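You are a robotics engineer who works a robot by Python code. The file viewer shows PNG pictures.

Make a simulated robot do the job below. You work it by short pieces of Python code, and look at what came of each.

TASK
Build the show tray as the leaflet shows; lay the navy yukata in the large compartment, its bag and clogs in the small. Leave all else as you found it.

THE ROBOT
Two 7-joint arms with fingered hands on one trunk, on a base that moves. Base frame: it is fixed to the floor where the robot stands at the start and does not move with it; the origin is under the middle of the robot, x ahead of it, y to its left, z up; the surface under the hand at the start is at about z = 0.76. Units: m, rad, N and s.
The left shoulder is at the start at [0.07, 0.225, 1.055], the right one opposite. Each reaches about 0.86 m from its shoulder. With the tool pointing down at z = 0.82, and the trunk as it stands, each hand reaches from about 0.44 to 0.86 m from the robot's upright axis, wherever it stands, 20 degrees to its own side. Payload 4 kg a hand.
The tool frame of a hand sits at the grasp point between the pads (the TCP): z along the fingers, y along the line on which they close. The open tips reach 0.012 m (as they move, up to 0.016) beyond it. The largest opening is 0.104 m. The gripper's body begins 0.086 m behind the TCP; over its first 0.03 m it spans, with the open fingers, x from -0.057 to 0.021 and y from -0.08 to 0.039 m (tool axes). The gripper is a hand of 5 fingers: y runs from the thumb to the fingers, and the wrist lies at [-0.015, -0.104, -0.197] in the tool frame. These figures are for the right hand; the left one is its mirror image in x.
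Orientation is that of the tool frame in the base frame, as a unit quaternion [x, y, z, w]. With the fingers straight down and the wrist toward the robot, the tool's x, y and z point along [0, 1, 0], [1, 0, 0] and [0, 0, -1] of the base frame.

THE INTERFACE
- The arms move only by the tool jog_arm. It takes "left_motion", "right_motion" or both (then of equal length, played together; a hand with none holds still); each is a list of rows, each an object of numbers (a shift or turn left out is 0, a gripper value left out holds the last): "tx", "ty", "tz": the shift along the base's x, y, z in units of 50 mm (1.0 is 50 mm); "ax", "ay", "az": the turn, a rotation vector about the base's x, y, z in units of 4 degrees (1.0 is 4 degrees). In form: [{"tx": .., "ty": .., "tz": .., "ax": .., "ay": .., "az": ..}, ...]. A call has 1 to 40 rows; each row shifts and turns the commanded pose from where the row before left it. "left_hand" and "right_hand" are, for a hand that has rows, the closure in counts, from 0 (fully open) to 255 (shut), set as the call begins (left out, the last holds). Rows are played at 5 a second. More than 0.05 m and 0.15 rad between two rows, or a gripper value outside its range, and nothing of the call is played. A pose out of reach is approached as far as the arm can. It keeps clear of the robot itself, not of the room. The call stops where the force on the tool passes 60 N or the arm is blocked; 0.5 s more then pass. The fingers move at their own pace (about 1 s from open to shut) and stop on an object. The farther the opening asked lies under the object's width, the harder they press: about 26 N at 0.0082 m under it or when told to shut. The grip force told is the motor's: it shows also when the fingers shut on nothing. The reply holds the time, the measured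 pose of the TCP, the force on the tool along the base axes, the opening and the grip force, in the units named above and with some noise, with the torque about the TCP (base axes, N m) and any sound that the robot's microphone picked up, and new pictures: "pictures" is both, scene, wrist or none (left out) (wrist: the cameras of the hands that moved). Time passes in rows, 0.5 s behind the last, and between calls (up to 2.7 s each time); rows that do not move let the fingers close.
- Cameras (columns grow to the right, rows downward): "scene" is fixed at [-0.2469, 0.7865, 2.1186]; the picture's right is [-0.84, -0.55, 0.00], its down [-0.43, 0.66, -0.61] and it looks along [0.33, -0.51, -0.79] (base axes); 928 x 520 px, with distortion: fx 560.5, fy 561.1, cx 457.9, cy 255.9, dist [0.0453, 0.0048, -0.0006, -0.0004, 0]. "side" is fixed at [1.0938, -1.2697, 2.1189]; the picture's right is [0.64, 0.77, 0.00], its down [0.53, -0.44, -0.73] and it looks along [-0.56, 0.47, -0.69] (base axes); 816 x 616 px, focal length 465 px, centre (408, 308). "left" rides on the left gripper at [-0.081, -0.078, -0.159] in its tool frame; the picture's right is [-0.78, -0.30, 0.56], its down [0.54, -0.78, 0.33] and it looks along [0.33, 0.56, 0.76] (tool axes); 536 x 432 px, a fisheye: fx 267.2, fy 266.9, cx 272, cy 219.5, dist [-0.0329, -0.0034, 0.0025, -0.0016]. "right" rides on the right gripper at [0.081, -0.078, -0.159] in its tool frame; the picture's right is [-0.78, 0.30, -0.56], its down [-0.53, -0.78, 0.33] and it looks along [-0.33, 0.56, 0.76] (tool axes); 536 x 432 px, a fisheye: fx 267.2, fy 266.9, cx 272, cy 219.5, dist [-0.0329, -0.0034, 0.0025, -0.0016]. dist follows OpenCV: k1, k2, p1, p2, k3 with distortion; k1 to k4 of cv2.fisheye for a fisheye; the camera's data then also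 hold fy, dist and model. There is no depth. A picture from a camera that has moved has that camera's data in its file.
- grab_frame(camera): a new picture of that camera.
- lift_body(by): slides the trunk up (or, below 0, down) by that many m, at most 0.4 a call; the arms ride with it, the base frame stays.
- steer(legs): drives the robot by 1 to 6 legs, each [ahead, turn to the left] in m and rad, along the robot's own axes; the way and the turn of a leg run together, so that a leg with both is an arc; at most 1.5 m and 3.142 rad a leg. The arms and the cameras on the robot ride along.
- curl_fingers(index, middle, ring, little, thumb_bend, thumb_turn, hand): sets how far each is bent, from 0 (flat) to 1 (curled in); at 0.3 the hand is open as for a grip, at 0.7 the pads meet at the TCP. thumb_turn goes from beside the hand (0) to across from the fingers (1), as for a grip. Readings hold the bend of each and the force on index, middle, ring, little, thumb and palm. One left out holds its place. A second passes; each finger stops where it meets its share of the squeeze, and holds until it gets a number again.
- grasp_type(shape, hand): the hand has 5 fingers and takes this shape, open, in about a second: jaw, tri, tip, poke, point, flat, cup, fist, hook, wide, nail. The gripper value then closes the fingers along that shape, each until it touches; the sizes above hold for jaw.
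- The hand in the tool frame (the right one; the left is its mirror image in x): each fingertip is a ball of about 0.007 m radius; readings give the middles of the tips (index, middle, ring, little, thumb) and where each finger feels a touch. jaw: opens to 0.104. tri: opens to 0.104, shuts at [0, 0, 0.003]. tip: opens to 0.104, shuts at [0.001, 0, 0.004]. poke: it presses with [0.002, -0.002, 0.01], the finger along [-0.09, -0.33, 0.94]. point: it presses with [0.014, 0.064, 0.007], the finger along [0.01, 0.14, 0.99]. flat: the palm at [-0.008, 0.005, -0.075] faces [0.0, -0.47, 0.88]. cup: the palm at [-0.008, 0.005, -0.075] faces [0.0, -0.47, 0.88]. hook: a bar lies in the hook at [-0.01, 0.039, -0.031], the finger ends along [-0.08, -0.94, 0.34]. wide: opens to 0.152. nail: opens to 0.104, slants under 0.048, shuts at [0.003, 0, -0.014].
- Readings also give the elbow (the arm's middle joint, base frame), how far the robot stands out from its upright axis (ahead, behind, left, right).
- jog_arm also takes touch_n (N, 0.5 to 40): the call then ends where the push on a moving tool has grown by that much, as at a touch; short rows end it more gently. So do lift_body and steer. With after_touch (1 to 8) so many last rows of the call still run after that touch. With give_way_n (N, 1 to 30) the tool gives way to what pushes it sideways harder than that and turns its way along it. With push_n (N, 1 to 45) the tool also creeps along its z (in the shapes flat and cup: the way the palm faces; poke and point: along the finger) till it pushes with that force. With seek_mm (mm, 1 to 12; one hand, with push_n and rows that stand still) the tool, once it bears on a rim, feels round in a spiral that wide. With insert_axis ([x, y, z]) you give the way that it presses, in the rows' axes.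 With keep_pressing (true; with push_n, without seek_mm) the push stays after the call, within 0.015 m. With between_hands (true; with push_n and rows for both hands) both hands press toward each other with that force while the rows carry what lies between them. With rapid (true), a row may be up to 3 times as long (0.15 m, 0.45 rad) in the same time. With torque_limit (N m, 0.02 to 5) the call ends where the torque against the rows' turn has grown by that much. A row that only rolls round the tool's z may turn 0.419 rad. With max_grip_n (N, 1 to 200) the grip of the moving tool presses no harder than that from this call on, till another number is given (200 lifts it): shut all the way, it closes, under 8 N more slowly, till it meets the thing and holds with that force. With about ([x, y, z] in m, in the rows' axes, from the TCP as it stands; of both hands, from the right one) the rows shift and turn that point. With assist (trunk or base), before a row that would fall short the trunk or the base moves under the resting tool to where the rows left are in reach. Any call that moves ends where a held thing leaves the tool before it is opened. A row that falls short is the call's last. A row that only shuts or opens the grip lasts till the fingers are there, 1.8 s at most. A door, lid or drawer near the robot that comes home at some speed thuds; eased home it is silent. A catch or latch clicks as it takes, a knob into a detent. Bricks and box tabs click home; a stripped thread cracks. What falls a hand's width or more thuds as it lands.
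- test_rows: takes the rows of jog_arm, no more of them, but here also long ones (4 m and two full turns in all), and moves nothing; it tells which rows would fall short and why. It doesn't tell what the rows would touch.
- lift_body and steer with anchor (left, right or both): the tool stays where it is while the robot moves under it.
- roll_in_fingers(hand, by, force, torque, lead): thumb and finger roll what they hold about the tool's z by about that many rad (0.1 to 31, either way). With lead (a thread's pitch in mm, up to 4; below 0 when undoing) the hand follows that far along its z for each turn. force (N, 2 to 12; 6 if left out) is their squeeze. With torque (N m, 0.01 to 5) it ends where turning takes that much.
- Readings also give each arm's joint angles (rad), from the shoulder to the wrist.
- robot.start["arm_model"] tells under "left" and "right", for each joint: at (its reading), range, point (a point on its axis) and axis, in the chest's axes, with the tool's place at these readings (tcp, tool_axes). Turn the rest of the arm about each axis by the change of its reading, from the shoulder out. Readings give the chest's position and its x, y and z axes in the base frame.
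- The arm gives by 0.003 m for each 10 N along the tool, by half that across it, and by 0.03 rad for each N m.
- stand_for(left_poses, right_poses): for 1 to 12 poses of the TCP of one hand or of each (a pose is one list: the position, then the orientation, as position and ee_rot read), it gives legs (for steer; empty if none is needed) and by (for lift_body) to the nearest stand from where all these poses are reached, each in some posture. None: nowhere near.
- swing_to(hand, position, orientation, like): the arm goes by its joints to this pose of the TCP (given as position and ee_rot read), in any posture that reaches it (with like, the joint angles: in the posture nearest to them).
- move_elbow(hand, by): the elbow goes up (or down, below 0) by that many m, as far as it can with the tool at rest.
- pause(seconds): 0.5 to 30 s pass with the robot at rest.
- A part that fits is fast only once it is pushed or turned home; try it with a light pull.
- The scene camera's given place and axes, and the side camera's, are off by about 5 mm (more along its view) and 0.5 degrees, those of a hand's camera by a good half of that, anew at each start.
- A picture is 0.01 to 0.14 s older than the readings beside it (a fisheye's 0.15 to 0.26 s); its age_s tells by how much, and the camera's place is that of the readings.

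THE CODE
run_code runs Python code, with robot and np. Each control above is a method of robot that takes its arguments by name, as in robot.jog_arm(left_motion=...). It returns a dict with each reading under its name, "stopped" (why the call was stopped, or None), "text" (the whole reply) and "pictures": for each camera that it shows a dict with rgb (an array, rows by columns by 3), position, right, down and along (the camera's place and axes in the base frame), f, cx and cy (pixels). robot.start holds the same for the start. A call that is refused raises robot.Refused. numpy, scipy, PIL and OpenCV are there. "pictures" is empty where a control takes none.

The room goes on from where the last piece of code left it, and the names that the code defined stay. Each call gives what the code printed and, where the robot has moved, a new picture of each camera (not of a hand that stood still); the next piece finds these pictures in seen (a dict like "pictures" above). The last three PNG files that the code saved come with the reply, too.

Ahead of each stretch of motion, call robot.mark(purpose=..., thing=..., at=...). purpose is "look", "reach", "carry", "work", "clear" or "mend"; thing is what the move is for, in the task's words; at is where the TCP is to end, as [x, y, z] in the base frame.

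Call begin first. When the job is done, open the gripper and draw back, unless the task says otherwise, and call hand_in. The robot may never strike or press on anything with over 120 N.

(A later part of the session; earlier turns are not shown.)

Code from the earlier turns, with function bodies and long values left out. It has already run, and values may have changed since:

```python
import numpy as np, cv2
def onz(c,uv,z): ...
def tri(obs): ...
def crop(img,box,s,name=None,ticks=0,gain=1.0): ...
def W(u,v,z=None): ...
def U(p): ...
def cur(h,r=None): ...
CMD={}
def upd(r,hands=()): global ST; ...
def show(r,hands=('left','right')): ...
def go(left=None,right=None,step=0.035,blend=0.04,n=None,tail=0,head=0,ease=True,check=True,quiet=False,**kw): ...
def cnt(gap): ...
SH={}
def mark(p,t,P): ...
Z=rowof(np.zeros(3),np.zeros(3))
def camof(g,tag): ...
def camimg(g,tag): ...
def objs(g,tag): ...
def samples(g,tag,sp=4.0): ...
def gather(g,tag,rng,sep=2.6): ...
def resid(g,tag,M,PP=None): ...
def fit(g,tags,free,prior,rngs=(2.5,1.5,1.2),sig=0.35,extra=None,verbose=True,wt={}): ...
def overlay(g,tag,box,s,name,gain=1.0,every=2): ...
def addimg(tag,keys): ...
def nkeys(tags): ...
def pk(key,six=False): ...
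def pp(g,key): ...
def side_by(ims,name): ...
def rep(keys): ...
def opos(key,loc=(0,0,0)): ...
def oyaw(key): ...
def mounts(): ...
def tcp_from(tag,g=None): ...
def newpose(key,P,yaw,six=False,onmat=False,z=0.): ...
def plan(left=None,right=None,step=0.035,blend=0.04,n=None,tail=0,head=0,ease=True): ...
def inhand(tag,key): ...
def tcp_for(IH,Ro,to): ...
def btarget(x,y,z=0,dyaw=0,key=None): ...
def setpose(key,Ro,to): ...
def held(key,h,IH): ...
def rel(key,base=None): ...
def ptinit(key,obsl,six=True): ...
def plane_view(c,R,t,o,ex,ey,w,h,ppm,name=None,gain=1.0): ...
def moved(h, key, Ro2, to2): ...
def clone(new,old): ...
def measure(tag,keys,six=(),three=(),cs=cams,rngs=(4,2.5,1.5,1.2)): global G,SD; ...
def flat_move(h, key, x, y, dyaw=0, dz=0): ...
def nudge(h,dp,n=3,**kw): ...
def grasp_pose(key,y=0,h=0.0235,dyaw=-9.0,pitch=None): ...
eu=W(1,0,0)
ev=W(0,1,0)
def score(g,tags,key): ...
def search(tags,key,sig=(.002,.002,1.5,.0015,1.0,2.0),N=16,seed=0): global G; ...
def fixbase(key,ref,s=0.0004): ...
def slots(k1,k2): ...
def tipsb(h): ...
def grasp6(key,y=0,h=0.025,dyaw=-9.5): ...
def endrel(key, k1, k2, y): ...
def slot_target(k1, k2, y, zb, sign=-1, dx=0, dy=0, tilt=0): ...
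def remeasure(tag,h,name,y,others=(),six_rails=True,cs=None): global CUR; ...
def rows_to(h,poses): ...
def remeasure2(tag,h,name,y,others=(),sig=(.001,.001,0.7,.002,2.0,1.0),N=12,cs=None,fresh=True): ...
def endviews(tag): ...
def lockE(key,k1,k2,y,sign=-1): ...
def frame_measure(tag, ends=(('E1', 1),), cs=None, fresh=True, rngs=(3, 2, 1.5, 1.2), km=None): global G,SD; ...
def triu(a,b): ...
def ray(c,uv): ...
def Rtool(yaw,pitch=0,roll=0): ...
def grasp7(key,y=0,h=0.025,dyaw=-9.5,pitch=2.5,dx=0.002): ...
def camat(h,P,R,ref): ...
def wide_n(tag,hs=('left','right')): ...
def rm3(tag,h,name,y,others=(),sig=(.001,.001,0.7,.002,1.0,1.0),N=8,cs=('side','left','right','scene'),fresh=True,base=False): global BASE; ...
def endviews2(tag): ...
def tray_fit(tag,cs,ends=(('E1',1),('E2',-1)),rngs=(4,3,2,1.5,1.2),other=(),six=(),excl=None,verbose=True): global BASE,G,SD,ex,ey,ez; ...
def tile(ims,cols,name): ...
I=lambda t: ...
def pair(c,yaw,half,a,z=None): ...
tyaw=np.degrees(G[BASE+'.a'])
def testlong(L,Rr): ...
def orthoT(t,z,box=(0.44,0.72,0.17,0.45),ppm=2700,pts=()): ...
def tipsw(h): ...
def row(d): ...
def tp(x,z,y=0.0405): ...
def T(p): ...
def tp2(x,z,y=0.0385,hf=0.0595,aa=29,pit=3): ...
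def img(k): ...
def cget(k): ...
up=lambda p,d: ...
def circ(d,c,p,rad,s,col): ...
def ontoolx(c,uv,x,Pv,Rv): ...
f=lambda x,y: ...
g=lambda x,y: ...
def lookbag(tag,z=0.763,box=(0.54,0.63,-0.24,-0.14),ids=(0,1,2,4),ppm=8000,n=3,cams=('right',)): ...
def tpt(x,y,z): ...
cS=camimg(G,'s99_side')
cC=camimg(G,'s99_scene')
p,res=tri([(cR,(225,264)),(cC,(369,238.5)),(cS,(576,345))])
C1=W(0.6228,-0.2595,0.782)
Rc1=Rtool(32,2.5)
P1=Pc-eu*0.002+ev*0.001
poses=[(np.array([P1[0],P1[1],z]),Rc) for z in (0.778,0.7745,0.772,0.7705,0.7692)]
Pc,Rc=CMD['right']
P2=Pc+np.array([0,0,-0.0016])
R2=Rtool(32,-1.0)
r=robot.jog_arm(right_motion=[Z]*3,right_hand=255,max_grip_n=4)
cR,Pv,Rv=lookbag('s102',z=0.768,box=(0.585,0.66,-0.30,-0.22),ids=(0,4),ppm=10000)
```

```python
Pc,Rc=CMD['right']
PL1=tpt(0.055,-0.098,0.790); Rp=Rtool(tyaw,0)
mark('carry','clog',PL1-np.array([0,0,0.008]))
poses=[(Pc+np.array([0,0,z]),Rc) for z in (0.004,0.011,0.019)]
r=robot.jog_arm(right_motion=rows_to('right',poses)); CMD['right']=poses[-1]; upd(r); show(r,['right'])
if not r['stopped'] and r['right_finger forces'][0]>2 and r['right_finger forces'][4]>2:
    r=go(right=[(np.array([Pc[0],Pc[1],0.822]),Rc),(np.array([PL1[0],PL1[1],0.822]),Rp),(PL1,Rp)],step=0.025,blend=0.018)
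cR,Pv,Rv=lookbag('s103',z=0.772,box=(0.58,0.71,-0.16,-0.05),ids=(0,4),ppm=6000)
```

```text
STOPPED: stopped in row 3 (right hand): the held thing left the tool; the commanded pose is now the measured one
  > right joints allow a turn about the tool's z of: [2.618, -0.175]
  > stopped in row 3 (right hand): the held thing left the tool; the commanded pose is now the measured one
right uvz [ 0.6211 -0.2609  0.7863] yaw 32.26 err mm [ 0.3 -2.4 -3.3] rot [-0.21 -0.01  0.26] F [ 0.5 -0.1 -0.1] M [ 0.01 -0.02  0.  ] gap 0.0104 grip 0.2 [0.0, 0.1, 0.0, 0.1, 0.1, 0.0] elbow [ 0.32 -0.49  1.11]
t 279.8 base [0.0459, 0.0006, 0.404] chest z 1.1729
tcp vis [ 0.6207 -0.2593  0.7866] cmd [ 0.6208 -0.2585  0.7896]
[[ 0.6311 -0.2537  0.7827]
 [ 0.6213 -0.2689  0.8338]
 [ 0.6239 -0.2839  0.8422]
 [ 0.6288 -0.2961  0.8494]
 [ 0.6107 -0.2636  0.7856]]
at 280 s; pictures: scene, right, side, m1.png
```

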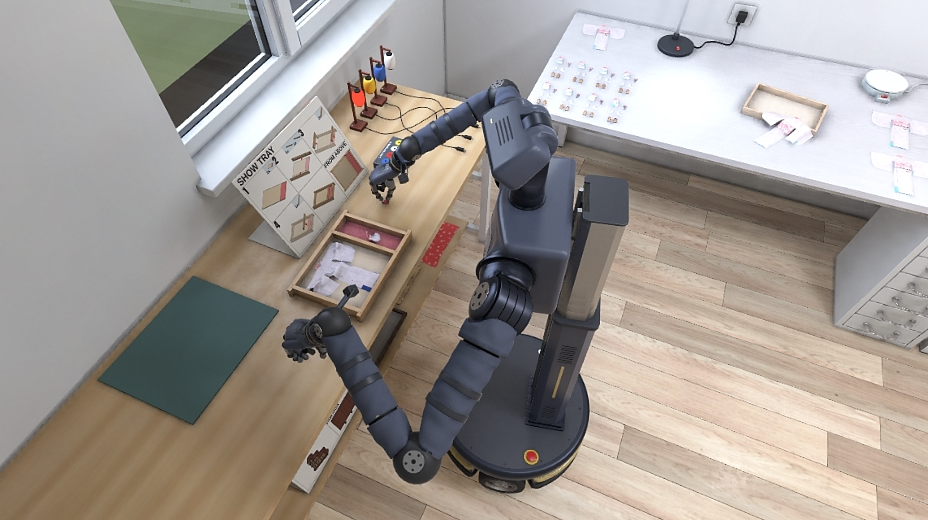

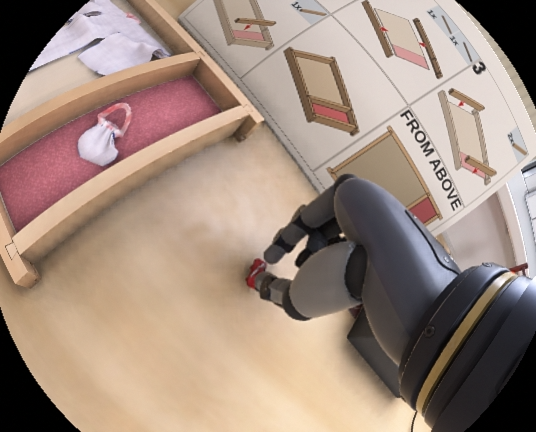

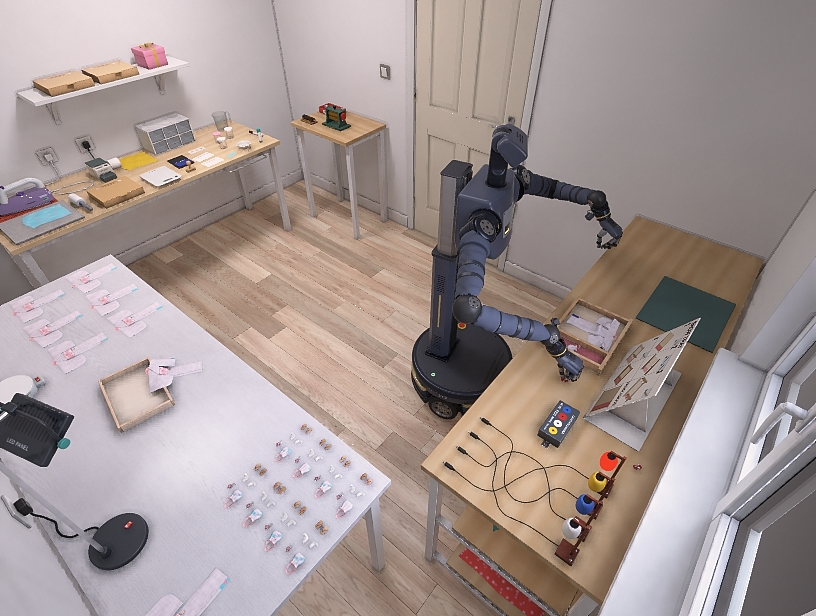

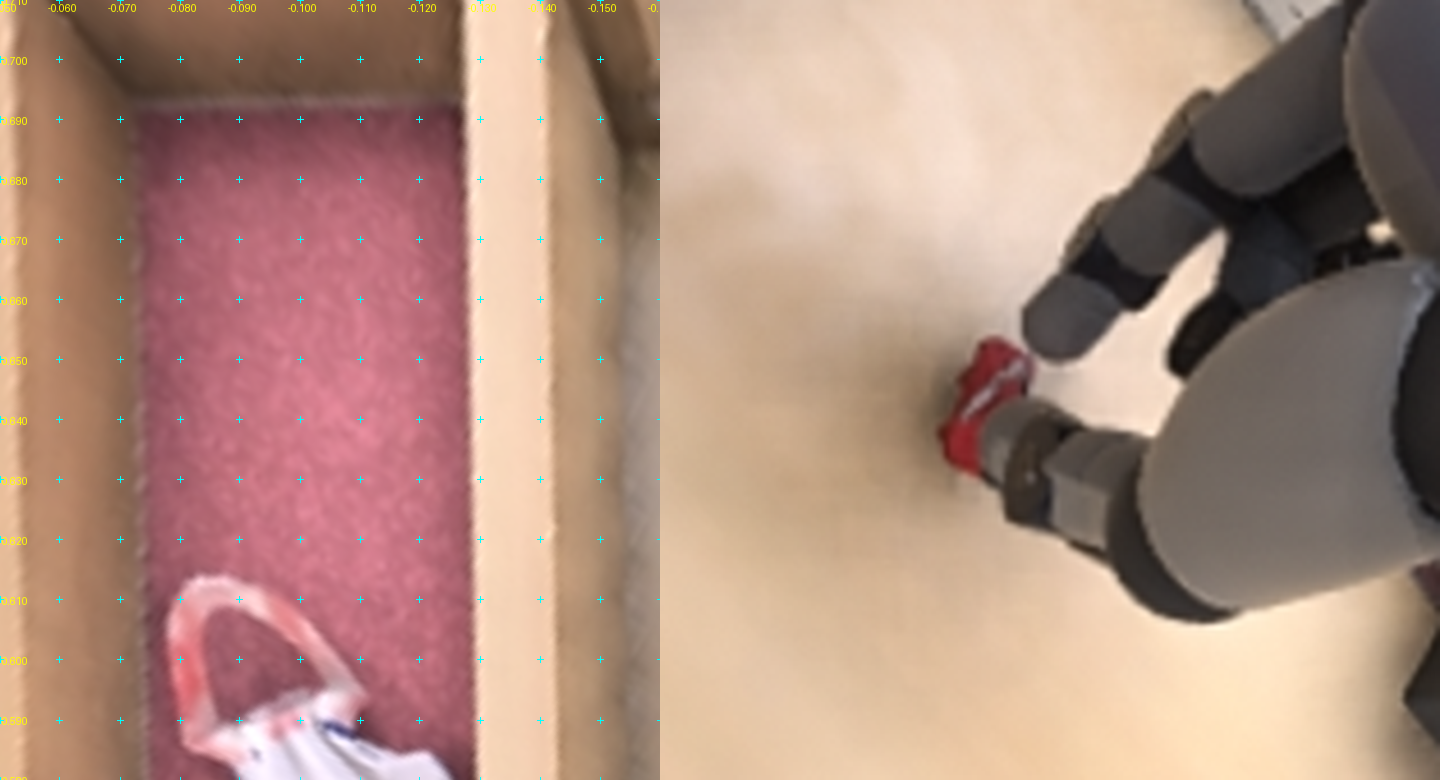

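```python
CMD['right']=(cur('right')[0]-np.array([0,0,0.001]),Rtool(32,-1.0))
mark('mend','clog',W(0.6205,-0.2585,0.76))
r=robot.grasp_type(shape='nail',hand='right'); upd(r); print(r['right_fingertips'],r['right_bend'])
Pc,Rc=CMD['right']; R2=Rtool(32,0)
r=robot.jog_arm(right_motion=rows_to('right',[(Pc,R2)]*3),right_hand=cnt(0.036),max_grip_n=200); CMD['right']=(Pc,R2); upd(r); show(r,['right']); print(r['right_fingertips'],r['right_bend'])
cR,Pv,Rv=lookbag('s104',z=0.767,box=(0.585,0.66,-0.30,-0.22),ids=(0,4),ppm=10000)
```

```text
[[-0.0002, 0.0566, 0.0027], [-0.0092, -0.004, -0.0471], [-0.0241, -0.0074, -0.0554], [-0.0372, -0.0076, -0.0626], [-0.0001, -0.0562, 0.0018]] [0.32, 0.93, 0.95, 0.96, 0.34, 0.97]
  > right joints allow a turn about the tool's z of: [2.618, -0.175]
right uvz [ 0.6205 -0.2596  0.7859] yaw 32.26 err mm [-0.6  1.3  0.6] rot [-0.16 -0.02  0.26] F [-0.   0.3 -0.1] M [-0.01 -0.01  0.01] gap 0.0398 grip 1.4 [0.0, 0.0, 0.0, 0.0, 0.0, 0.0] elbow [ 0.31 -0.5   1.11]
t 282.0 base [0.0459, 0.0006, 0.404] chest z 1.1729
[[0.0019, 0.0245, -0.0141], [-0.0087, -0.004, -0.0491], [-0.0252, -0.0071, -0.0559], [-0.0361, -0.0079, -0.0616], [0.0005, -0.0267, -0.0137]] [0.67, 0.93, 0.96, 0.97, 0.4, 1.0]
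tcp vis [ 0.6212 -0.257   0.7873] cmd [ 0.6211 -0.2609  0.7853]
[[ 0.6433 -0.246   0.8013]
 [ 0.6208 -0.2664  0.8364]
 [ 0.624  -0.2829  0.8432]
 [ 0.6274 -0.2933  0.849 ]
 [ 0.5963 -0.2664  0.801 ]]
at 282 s; pictures: scene, right, side, m1.png
```

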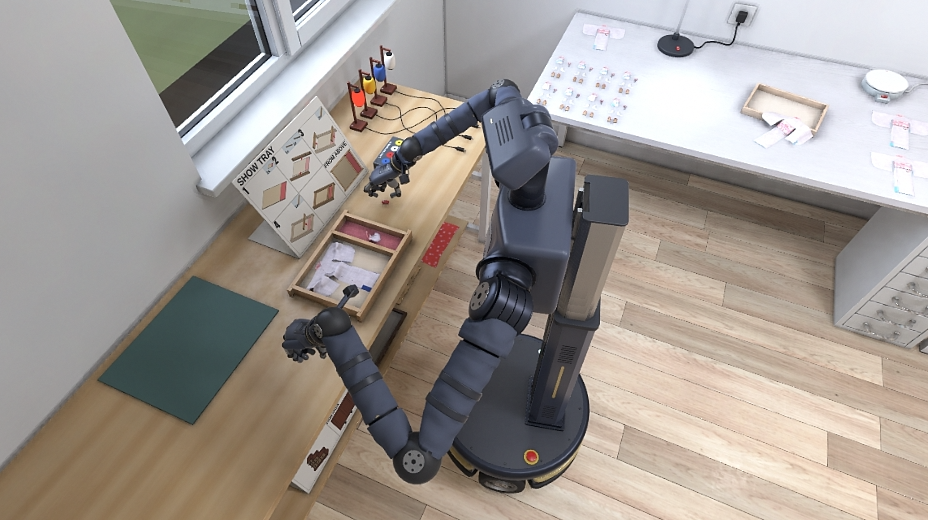

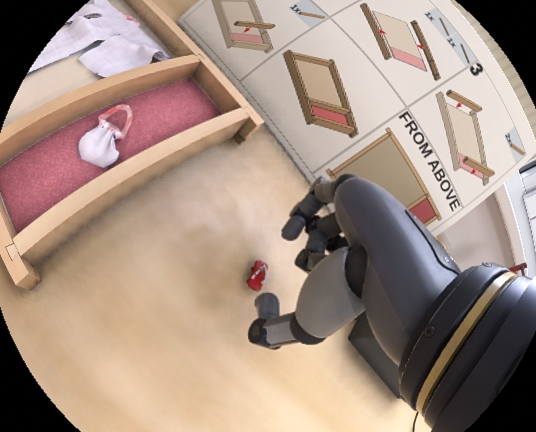

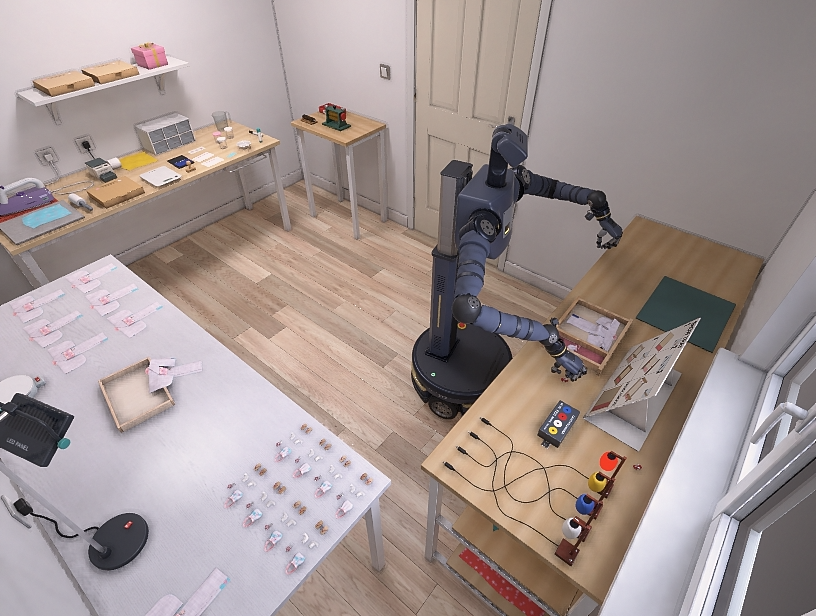

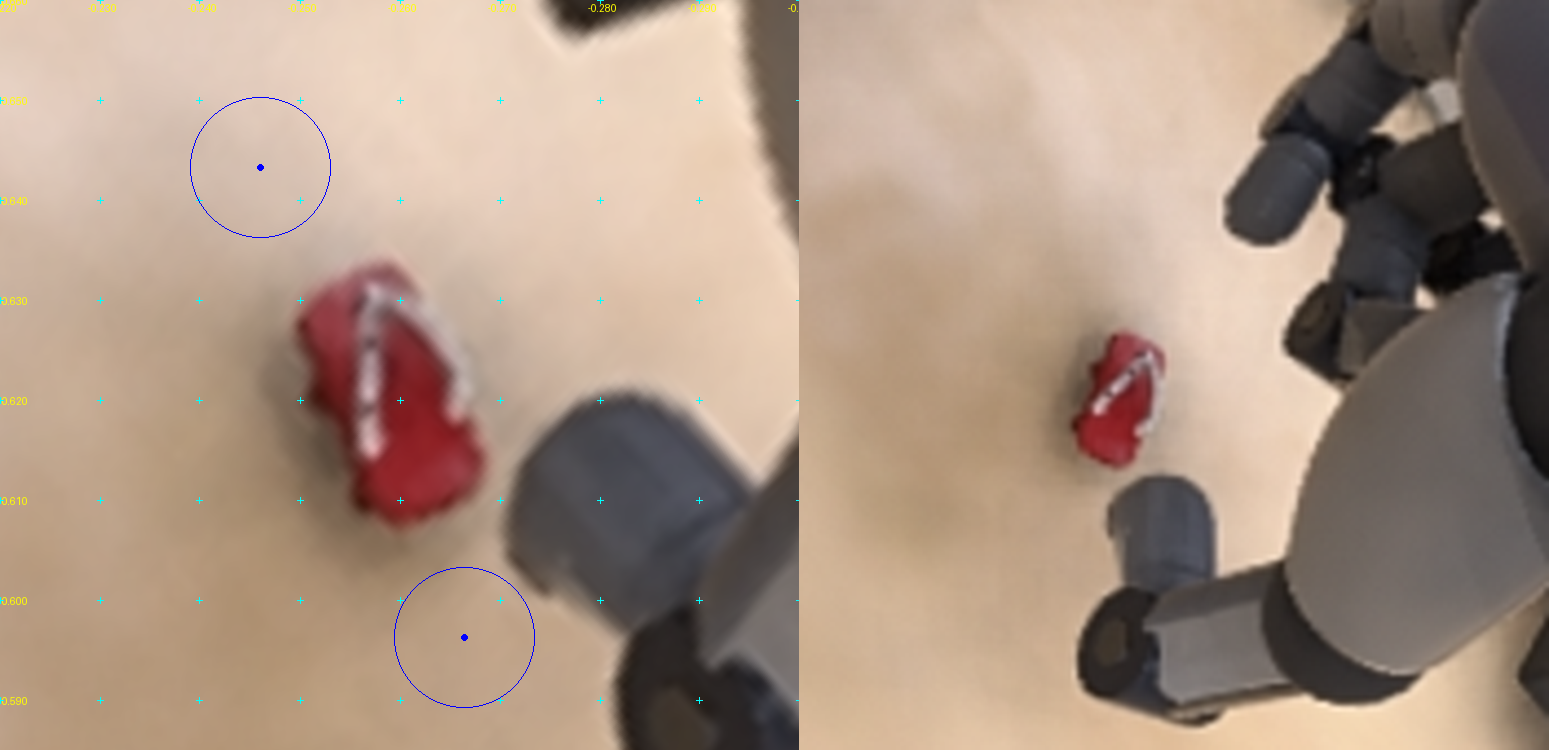

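```python
f=lambda x,y:(185+(x-800)/750*170-.5,185+y/750*170-.5)
for nm,px,x in (('th IP',(1110,645),0.009),('th IP outer',(1110,700),0.009),('th nail',(1110,520),0.006),('idx DIP',(1285,115),0.010),('mid DIP',(1310,330),-0.001)):
    print(nm,ontoolx(cR,f(*px),x,Pv,Rv).round(4))
Pc,Rc=CMD['right']; P1=Pc+eu*0.0007-ev*0.0033+np.array([0,0,-0.027])
r=go(right=[(P1,Rc)],n=4); print(r['right_fingertips'])
cR,Pv,Rv=lookbag('s105',z=0.7675,box=(0.585,0.66,-0.30,-0.22),ids=(0,4),ppm=10000)
```

```text
th IP [ 0.009  -0.0526 -0.024 ]
th IP outer [ 0.009  -0.0602 -0.0286]
th nail [ 0.006  -0.0313 -0.006 ]
idx DIP [ 0.01    0.0361 -0.025 ]
mid DIP [-0.001  -0.0003 -0.0323]
  > right joints allow a turn about the tool's z of: [2.793, -0.175]
right uvz [ 0.6206 -0.2624  0.7596] yaw 32.26 err mm [-1.2  1.8  1.3] rot [-0.18  0.14  0.26] F [-0.2  1.   0.3] M [-0.01  0.   -0.02] gap 0.0359 grip 0.0 [0.0, 0.1, 0.0, 0.0, 0.0, 0.0] elbow [ 0.32 -0.49  1.1 ]
t 283.2 base [0.0459, 0.0006, 0.404] chest z 1.1729
[[0.0019, 0.0245, -0.0141], [-0.0083, -0.0039, -0.0466], [-0.0256, -0.0071, -0.0548], [-0.0361, -0.0079, -0.0616], [0.0025, -0.025, -0.015]]
tcp vis [ 0.6201 -0.2612  0.7593] cmd [ 0.6218 -0.2642  0.7583]
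[[ 0.6421 -0.2503  0.7734]
 [ 0.6197 -0.2703  0.8059]
 [ 0.6232 -0.2875  0.8142]
 [ 0.6264 -0.2975  0.821 ]
 [ 0.596  -0.2682  0.7744]]
at 283 s; pictures: scene, right, side, m1.png
```

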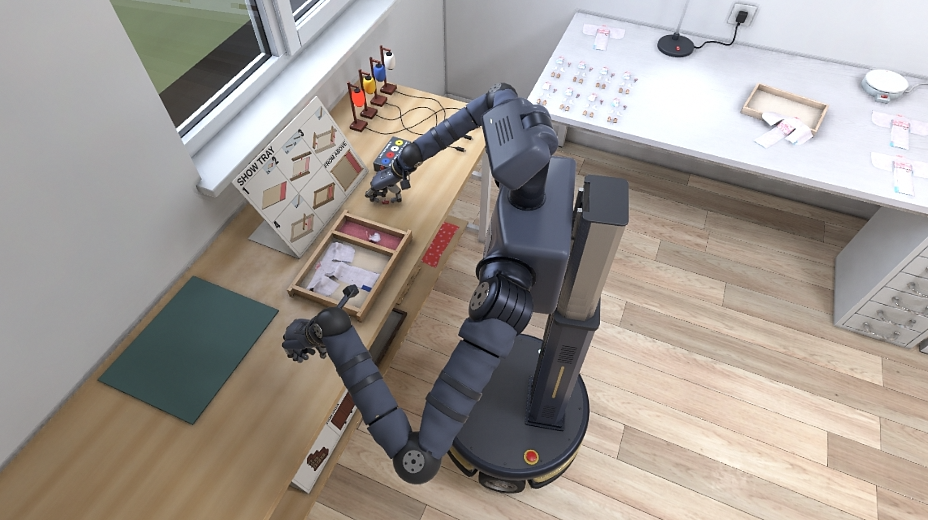

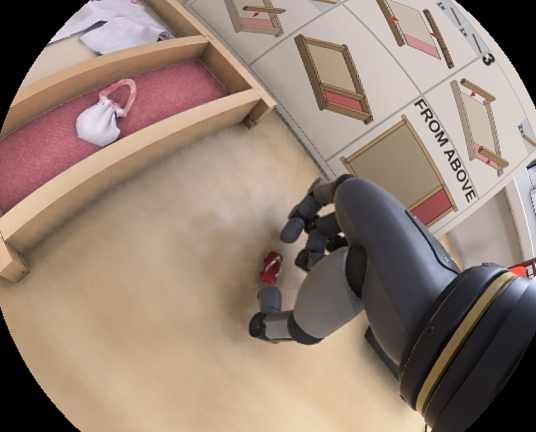

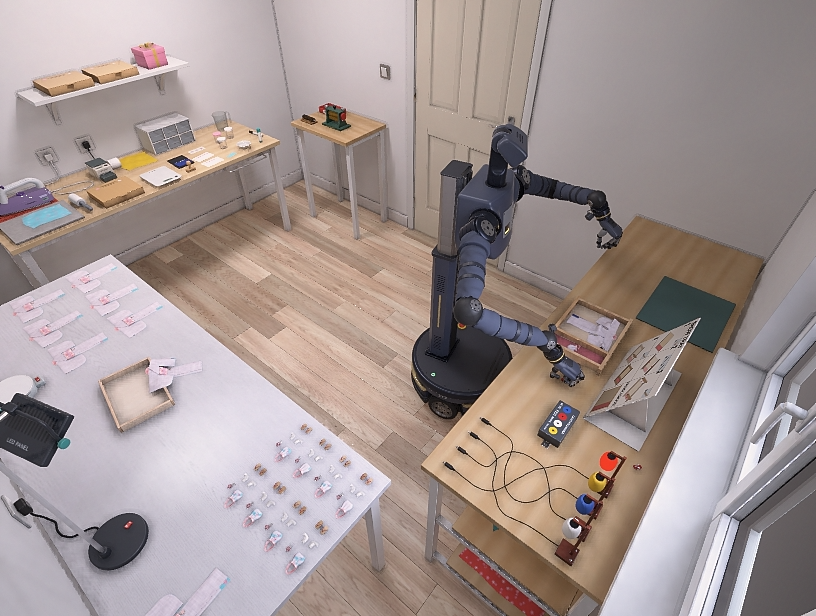

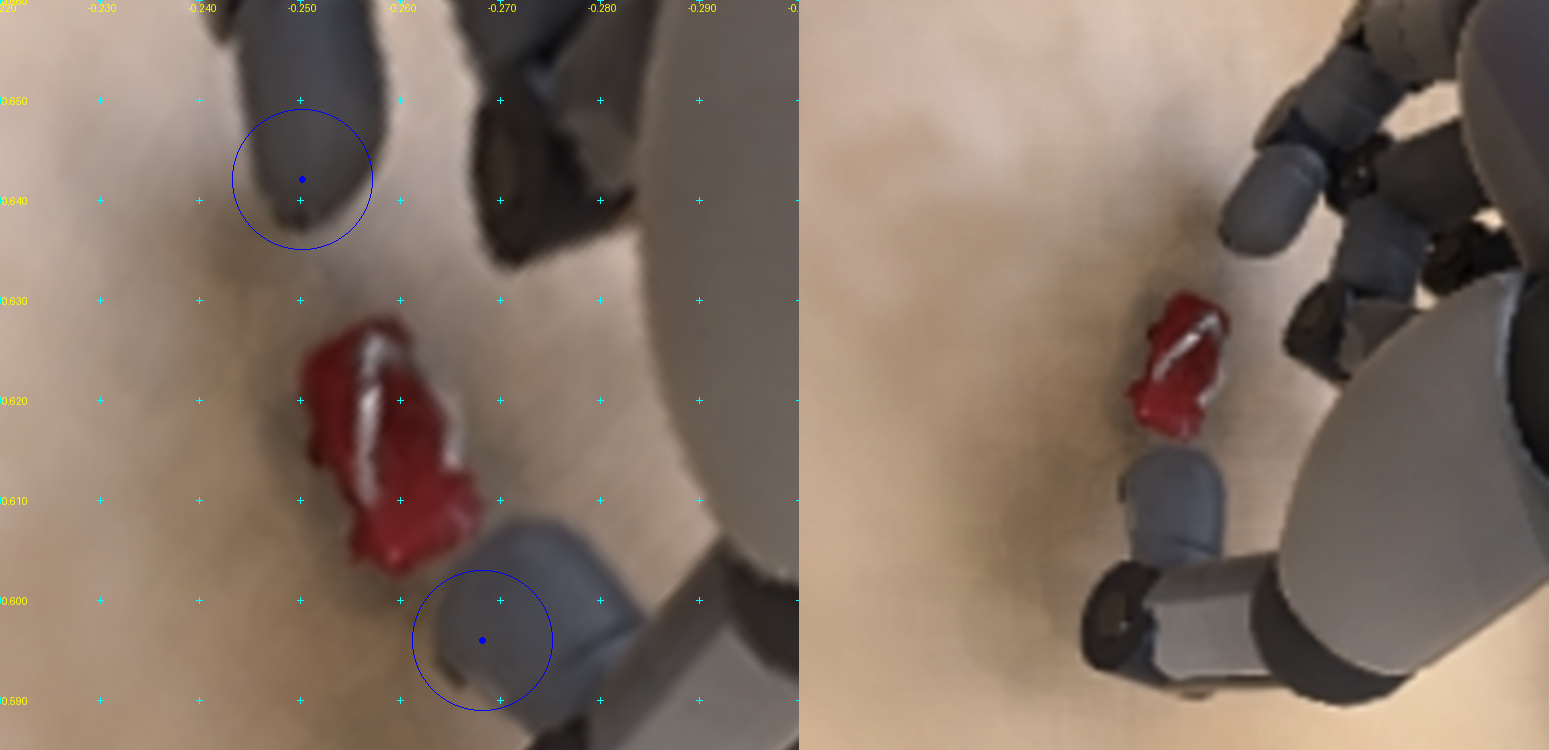

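```python
Pc,Rc=CMD['right']; d=-Rc[:,1]*0.002+Rc[:,0]*0.0007
rows=[row(d*0.6+np.array([0,0,-0.002])),row(d*0.4+np.array([0,0,-0.002]))]+[Z]*6
r=robot.jog_arm(right_motion=rows,push_n=3); upd(r); print(r['stopped']); show(r,['right']); print(r.get('right_mean force'),r['right_fingertips'])
CMD['right']=(Pc+d,Rc); CMD['right'][0][2]=cur('right')[0][2]-0.0025
cR,Pv,Rv=lookbag('s106',z=0.7665,box=(0.585,0.66,-0.30,-0.22),ids=(0,4),ppm=10000)
```

```text
None
  > right joints allow a turn about the tool's z of: [2.793, -0.175]
right uvz [ 0.6192 -0.2611  0.7537] yaw 32.10 err mm [-2.6  3.1 -4.6] rot [-0.06 -0.25  0.1 ] F [1.5 0.  3.9] M [ 0.05 -0.02  0.  ] gap 0.0357 grip 0.3 [3.5, 0.0, 0.0, 0.0, 0.3, 0.0] elbow [ 0.32 -0.49  1.1 ]
t 285.3 base [0.0459, 0.0006, 0.404] chest z 1.1729
[-0.08, 0.26, 3.27] [[0.0019, 0.0245, -0.0141], [-0.0083, -0.0039, -0.0466], [-0.0256, -0.0071, -0.0548], [-0.0361, -0.0079, -0.0616], [0.0025, -0.025, -0.015]]
tcp vis [ 0.6203 -0.2626  0.7543] cmd [ 0.6197 -0.2643  0.7512]
[[ 0.6423 -0.2517  0.7685]
 [ 0.6197 -0.2717  0.8009]
 [ 0.6231 -0.2889  0.8092]
 [ 0.6263 -0.299   0.816 ]
 [ 0.5962 -0.2696  0.7692]]
at 285 s; pictures: scene, right, side, m1.png
```

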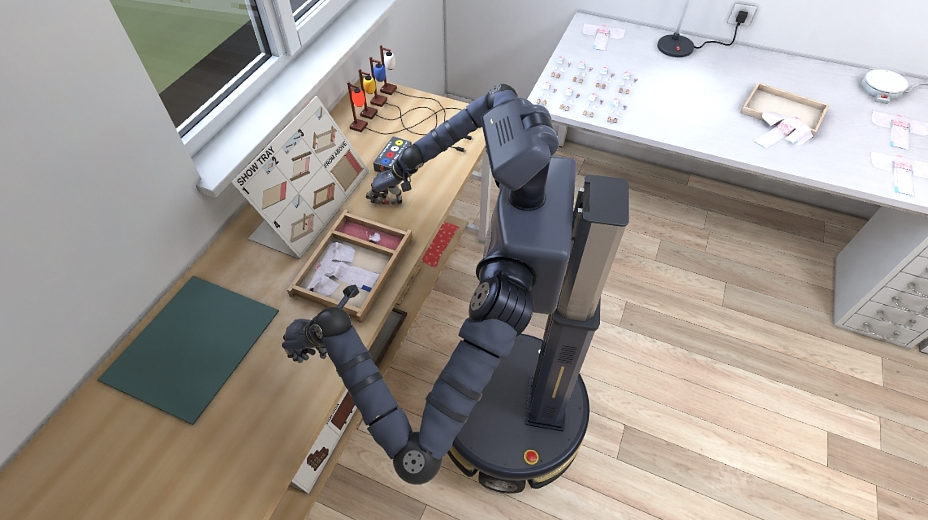

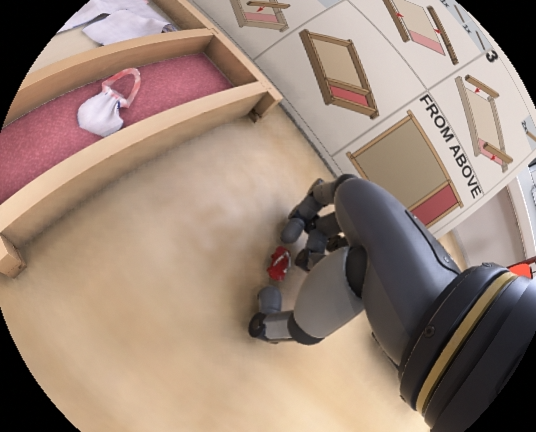

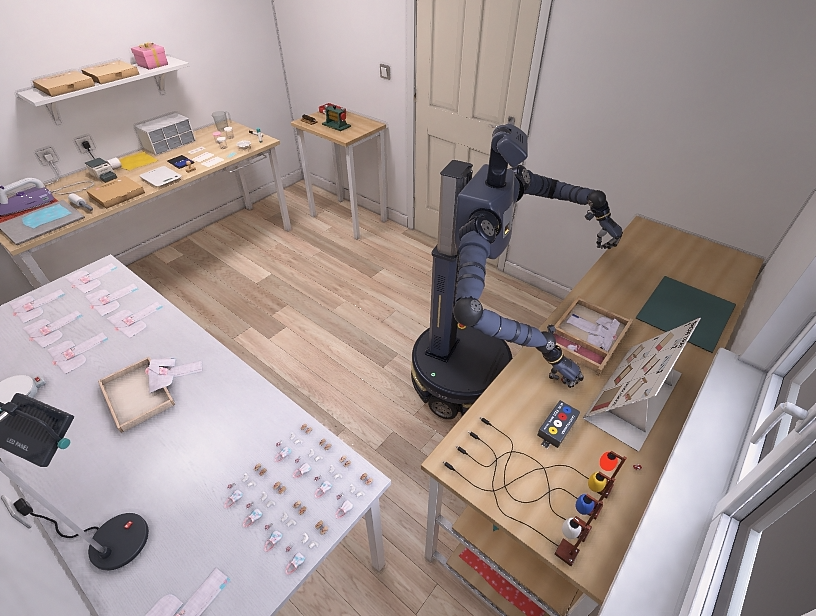

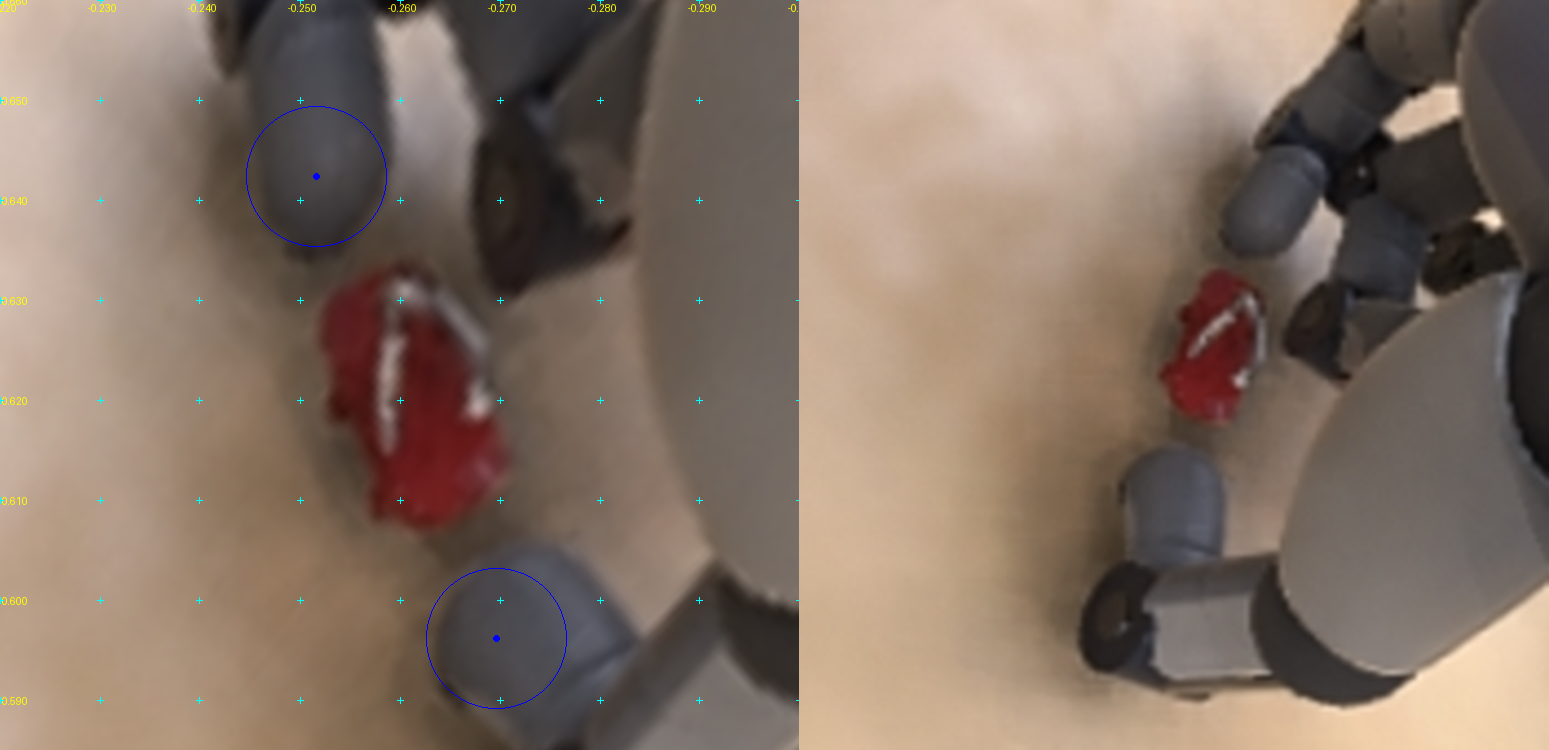

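```python
r=robot.jog_arm(right_motion=[Z]*4,right_hand=255,max_grip_n=5,push_n=3); upd(r); print(r['stopped']); show(r,['right']); print(r.get('right_mean force'),r['right_fingertips'])
CMD['right'][0][2]=cur('right')[0][2]-0.0025
cR,Pv,Rv=lookbag('s107',z=0.7675,box=(0.585,0.66,-0.30,-0.22),ids=(0,4),ppm=10000)
```

```text
None
  > right joints allow a turn about the tool's z of: [2.793, -0.175]
right uvz [ 0.6177 -0.2626  0.753 ] yaw 32.26 err mm [-1.9  1.7  1.8] rot [-0.25  0.06  0.26] F [0.8 0.9 2.3] M [ 0.02 -0.02  0.01] gap 0.0216 grip 4.9 [5.7, 0.1, 0.0, 0.0, 4.4, 0.0] elbow [ 0.32 -0.49  1.1 ]
t 286.6 base [0.0459, 0.0006, 0.404] chest z 1.1729
[0.85, 0.02, 2.53] [[0.0029, 0.0156, -0.0135], [-0.0088, -0.0041, -0.0501], [-0.024, -0.0069, -0.0572], [-0.0364, -0.0079, -0.0648], [0.0019, -0.0194, -0.0147]]
tcp vis [ 0.6175 -0.262   0.7529] cmd [ 0.6197 -0.2643  0.7505]
[[ 0.6309 -0.2535  0.7664]
 [ 0.6171 -0.2716  0.803 ]
 [ 0.6201 -0.2867  0.8102]
 [ 0.6239 -0.2986  0.8178]
 [ 0.5988 -0.2675  0.7677]]
at 287 s; pictures: scene, right, side, m1.png
```

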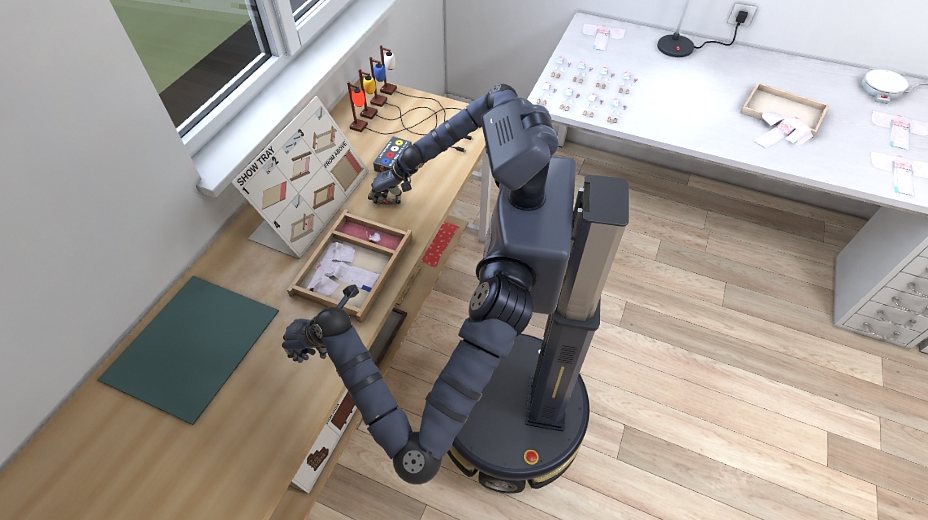

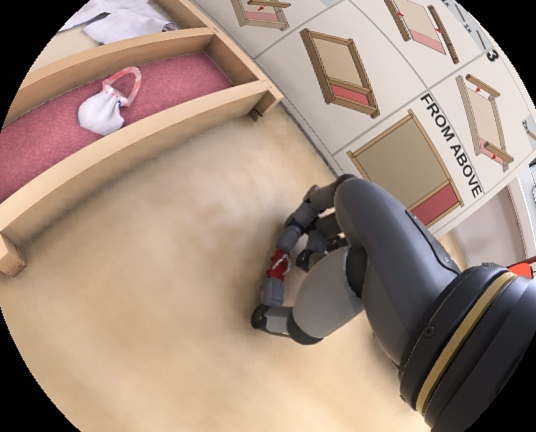

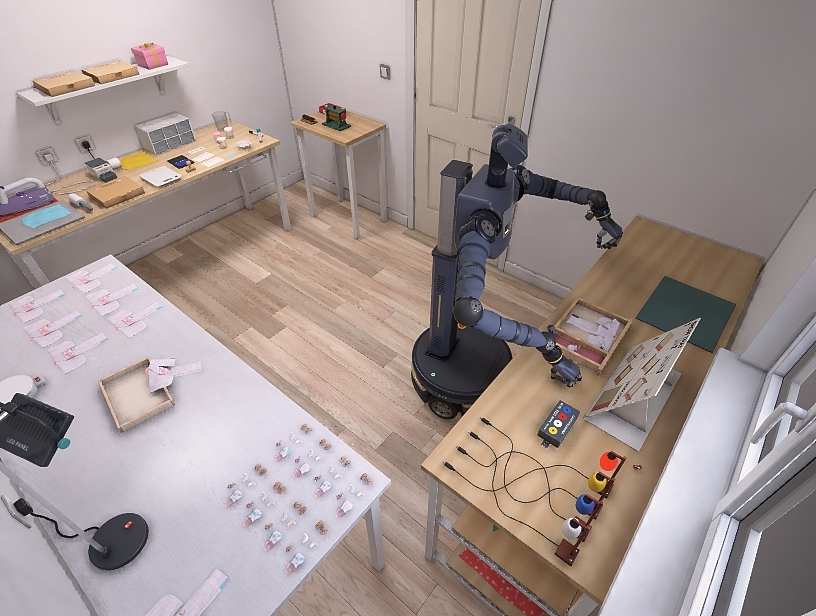

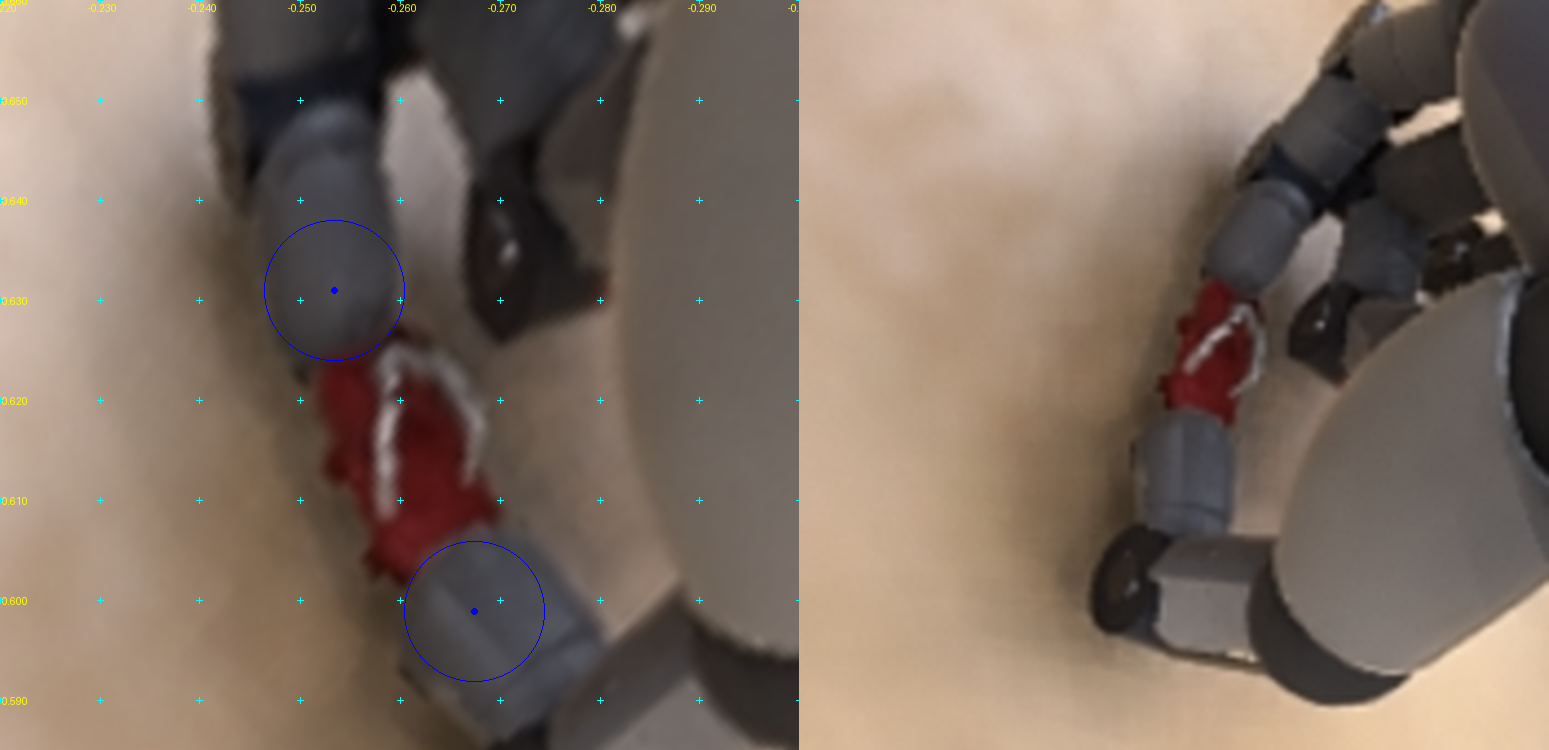

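```python
Pc,Rc=CMD['right']
Pc=np.array([cur('right')[0][0],cur('right')[0][1],Pc[2]]); CMD['right']=(Pc,Rc)
PL1=tpt(0.049,-0.096,0.800); Rp=Rtool(tyaw,0)
mark('carry','clog',tpt(0.049,-0.096,0.764))
poses=[(Pc+np.array([0,0,z]),Rc) for z in (0.005,0.013,0.021)]
r=robot.jog_arm(right_motion=rows_to('right',poses)); CMD['right']=poses[-1]; upd(r); show(r,['right'])
if not r['stopped'] and r['right_finger forces'][0]>2 and r['right_finger forces'][4]>2:
    r=go(right=[(np.array([Pc[0],Pc[1],0.806]),Rc),(np.array([PL1[0],PL1[1],0.806]),Rp),(PL1,Rp)],step=0.025,blend=0.018)
cR,Pv,Rv=lookbag('s108',z=0.772,box=(0.56,0.71,-0.16,-0.05),ids=(0,4),ppm=5000)
```

```text
> right joints allow a turn about the tool's z of: [2.618, -0.175]
right uvz [ 0.6182 -0.2633  0.7733] yaw 32.26 err mm [ 0.5 -0.7  1.8] rot [-0.25  0.06  0.26] F [-0.6 -0.1 -0.7] M [-0.   -0.01  0.03] gap 0.019 grip 5.5 [4.4, 0.0, 0.0, 0.0, 7.5, 0.1] elbow [ 0.31 -0.49  1.11]
t 287.9 base [0.0459, 0.0006, 0.404] chest z 1.1729
  > right joints allow a turn about the tool's z of: [2.094, -3.665]
right uvz [ 0.6408 -0.0875  0.8027] yaw 11.61 err mm [0.8 0.4 2.7] rot [-0.3   0.35  0.31] F [-0.3  0.3 -0.3] M [ 0.   -0.03  0.01] gap 0.019 grip 4.6 [4.3, 0.0, 0.1, 0.0, 8.2, 0.1] elbow [ 0.41 -0.38  1.03]
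t 290.5 base [0.0459, 0.0006, 0.404] chest z 1.1711
tcp vis [ 0.6408 -0.0857  0.8043] cmd [ 0.64   -0.0879  0.8   ]
[[ 0.6564 -0.0825  0.8177]
 [ 0.6382 -0.0943  0.8613]
 [ 0.6369 -0.111   0.8687]
 [ 0.6359 -0.1222  0.8737]
 [ 0.6223 -0.0844  0.8196]]
at 291 s; pictures: scene, right, side, m1.png
```

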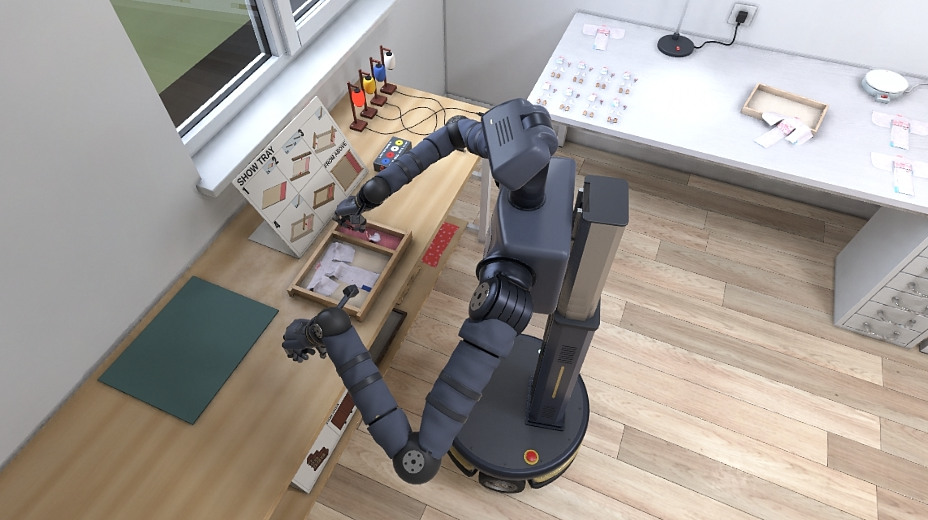

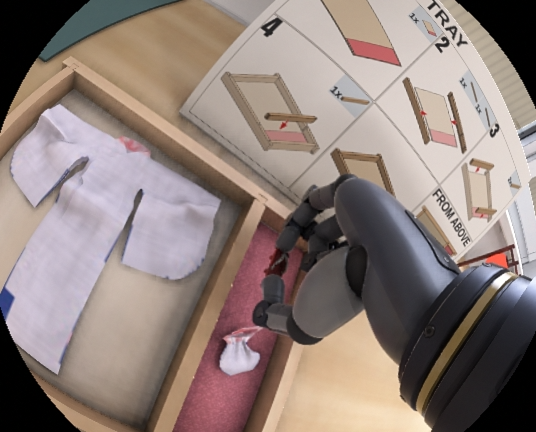

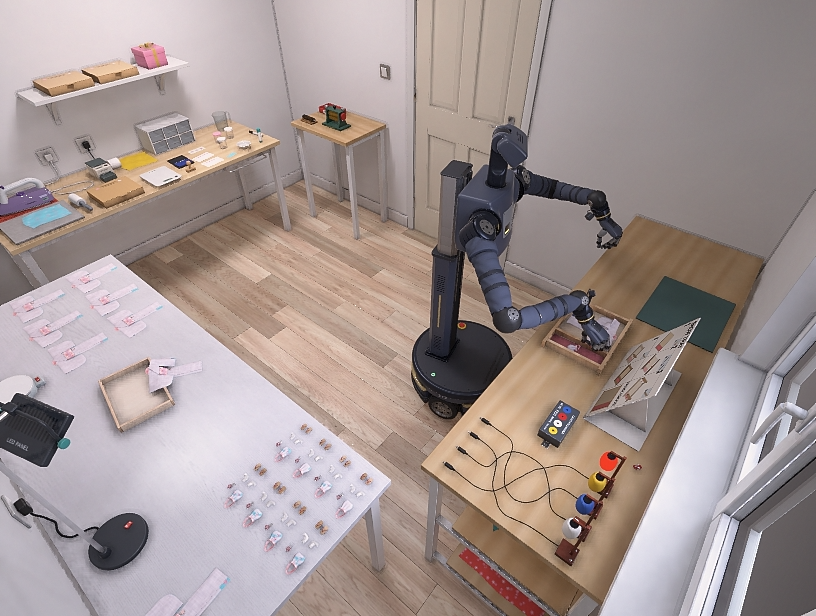

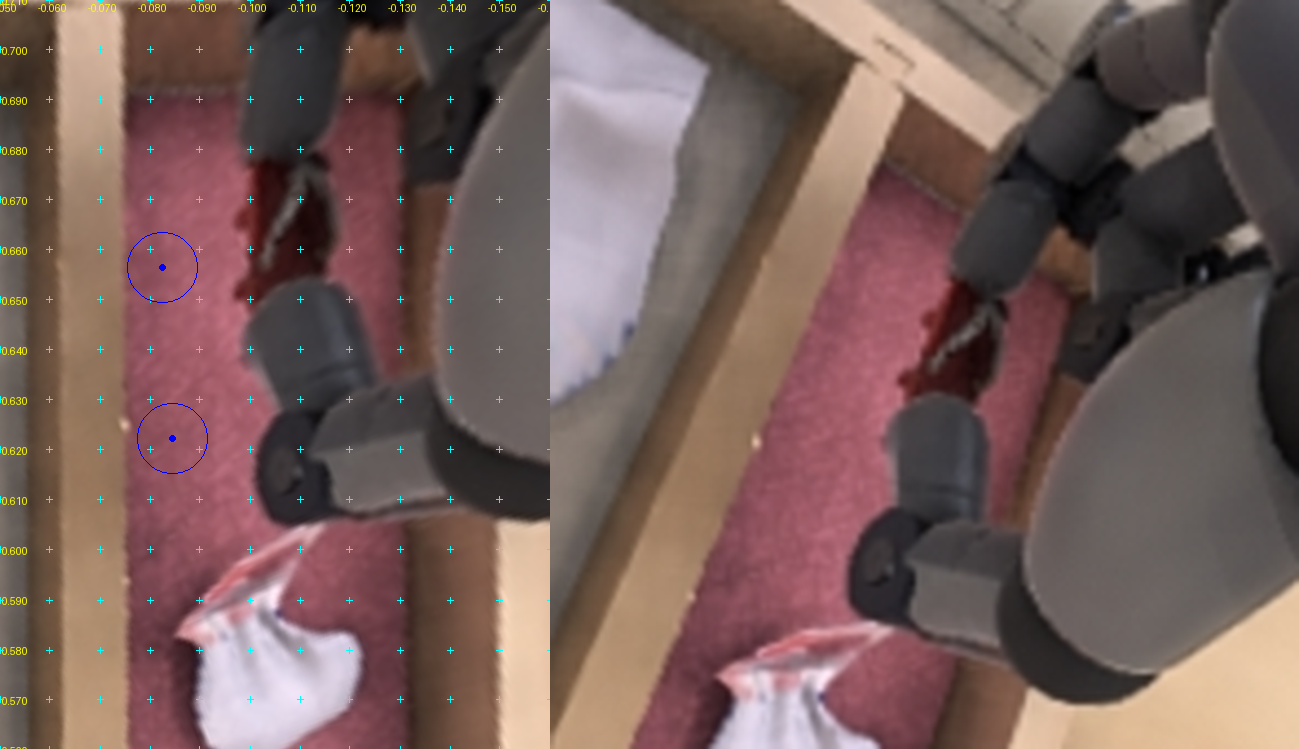

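```python
f=lambda x,y:(185+(x-550)/750*170-.5,185+y/750*170-.5)
for nm,px,x in (('th IP',(880,570),0.011),('th IP outer',(885,622),0.011),('idx DIP',(1008,165),0.011),('idx PIP',(1098,35),0.011),('mid DIP',(1085,340),-0.001)):
    p=ontoolx(cR,f(*px),x,Pv,Rv); print(nm,p.round(4),U(Pv+Rv@p).round(4))
for px in ((905,95),(1015,150),(800,60),(700,640)):
    print(U(onz(cR,f(*px),0.7945)).round(4))
crop(SH['s108_right']['rgb'],(250,165,370,285),8,'m2.png',10)
```

```text
th IP [ 0.011  -0.0426 -0.026 ] [ 0.5981 -0.0757  0.8305]
th IP outer [ 0.011  -0.0501 -0.0317] [ 0.5907 -0.0758  0.8362]
idx DIP [ 0.011   0.0257 -0.0234] [ 0.6664 -0.0741  0.8276]
idx PIP [ 0.011   0.0458 -0.0386] [ 0.6866 -0.0736  0.8426]
mid DIP [-0.001  -0.0037 -0.039 ] [ 0.6373 -0.0867  0.8434]
[ 0.6912 -0.0657  0.7945]
[ 0.6963 -0.0917  0.7945]
[ 0.6835 -0.0446  0.7945]
[ 0.5845 -0.0706  0.7945]
at 291 s; pictures: m2.png
```

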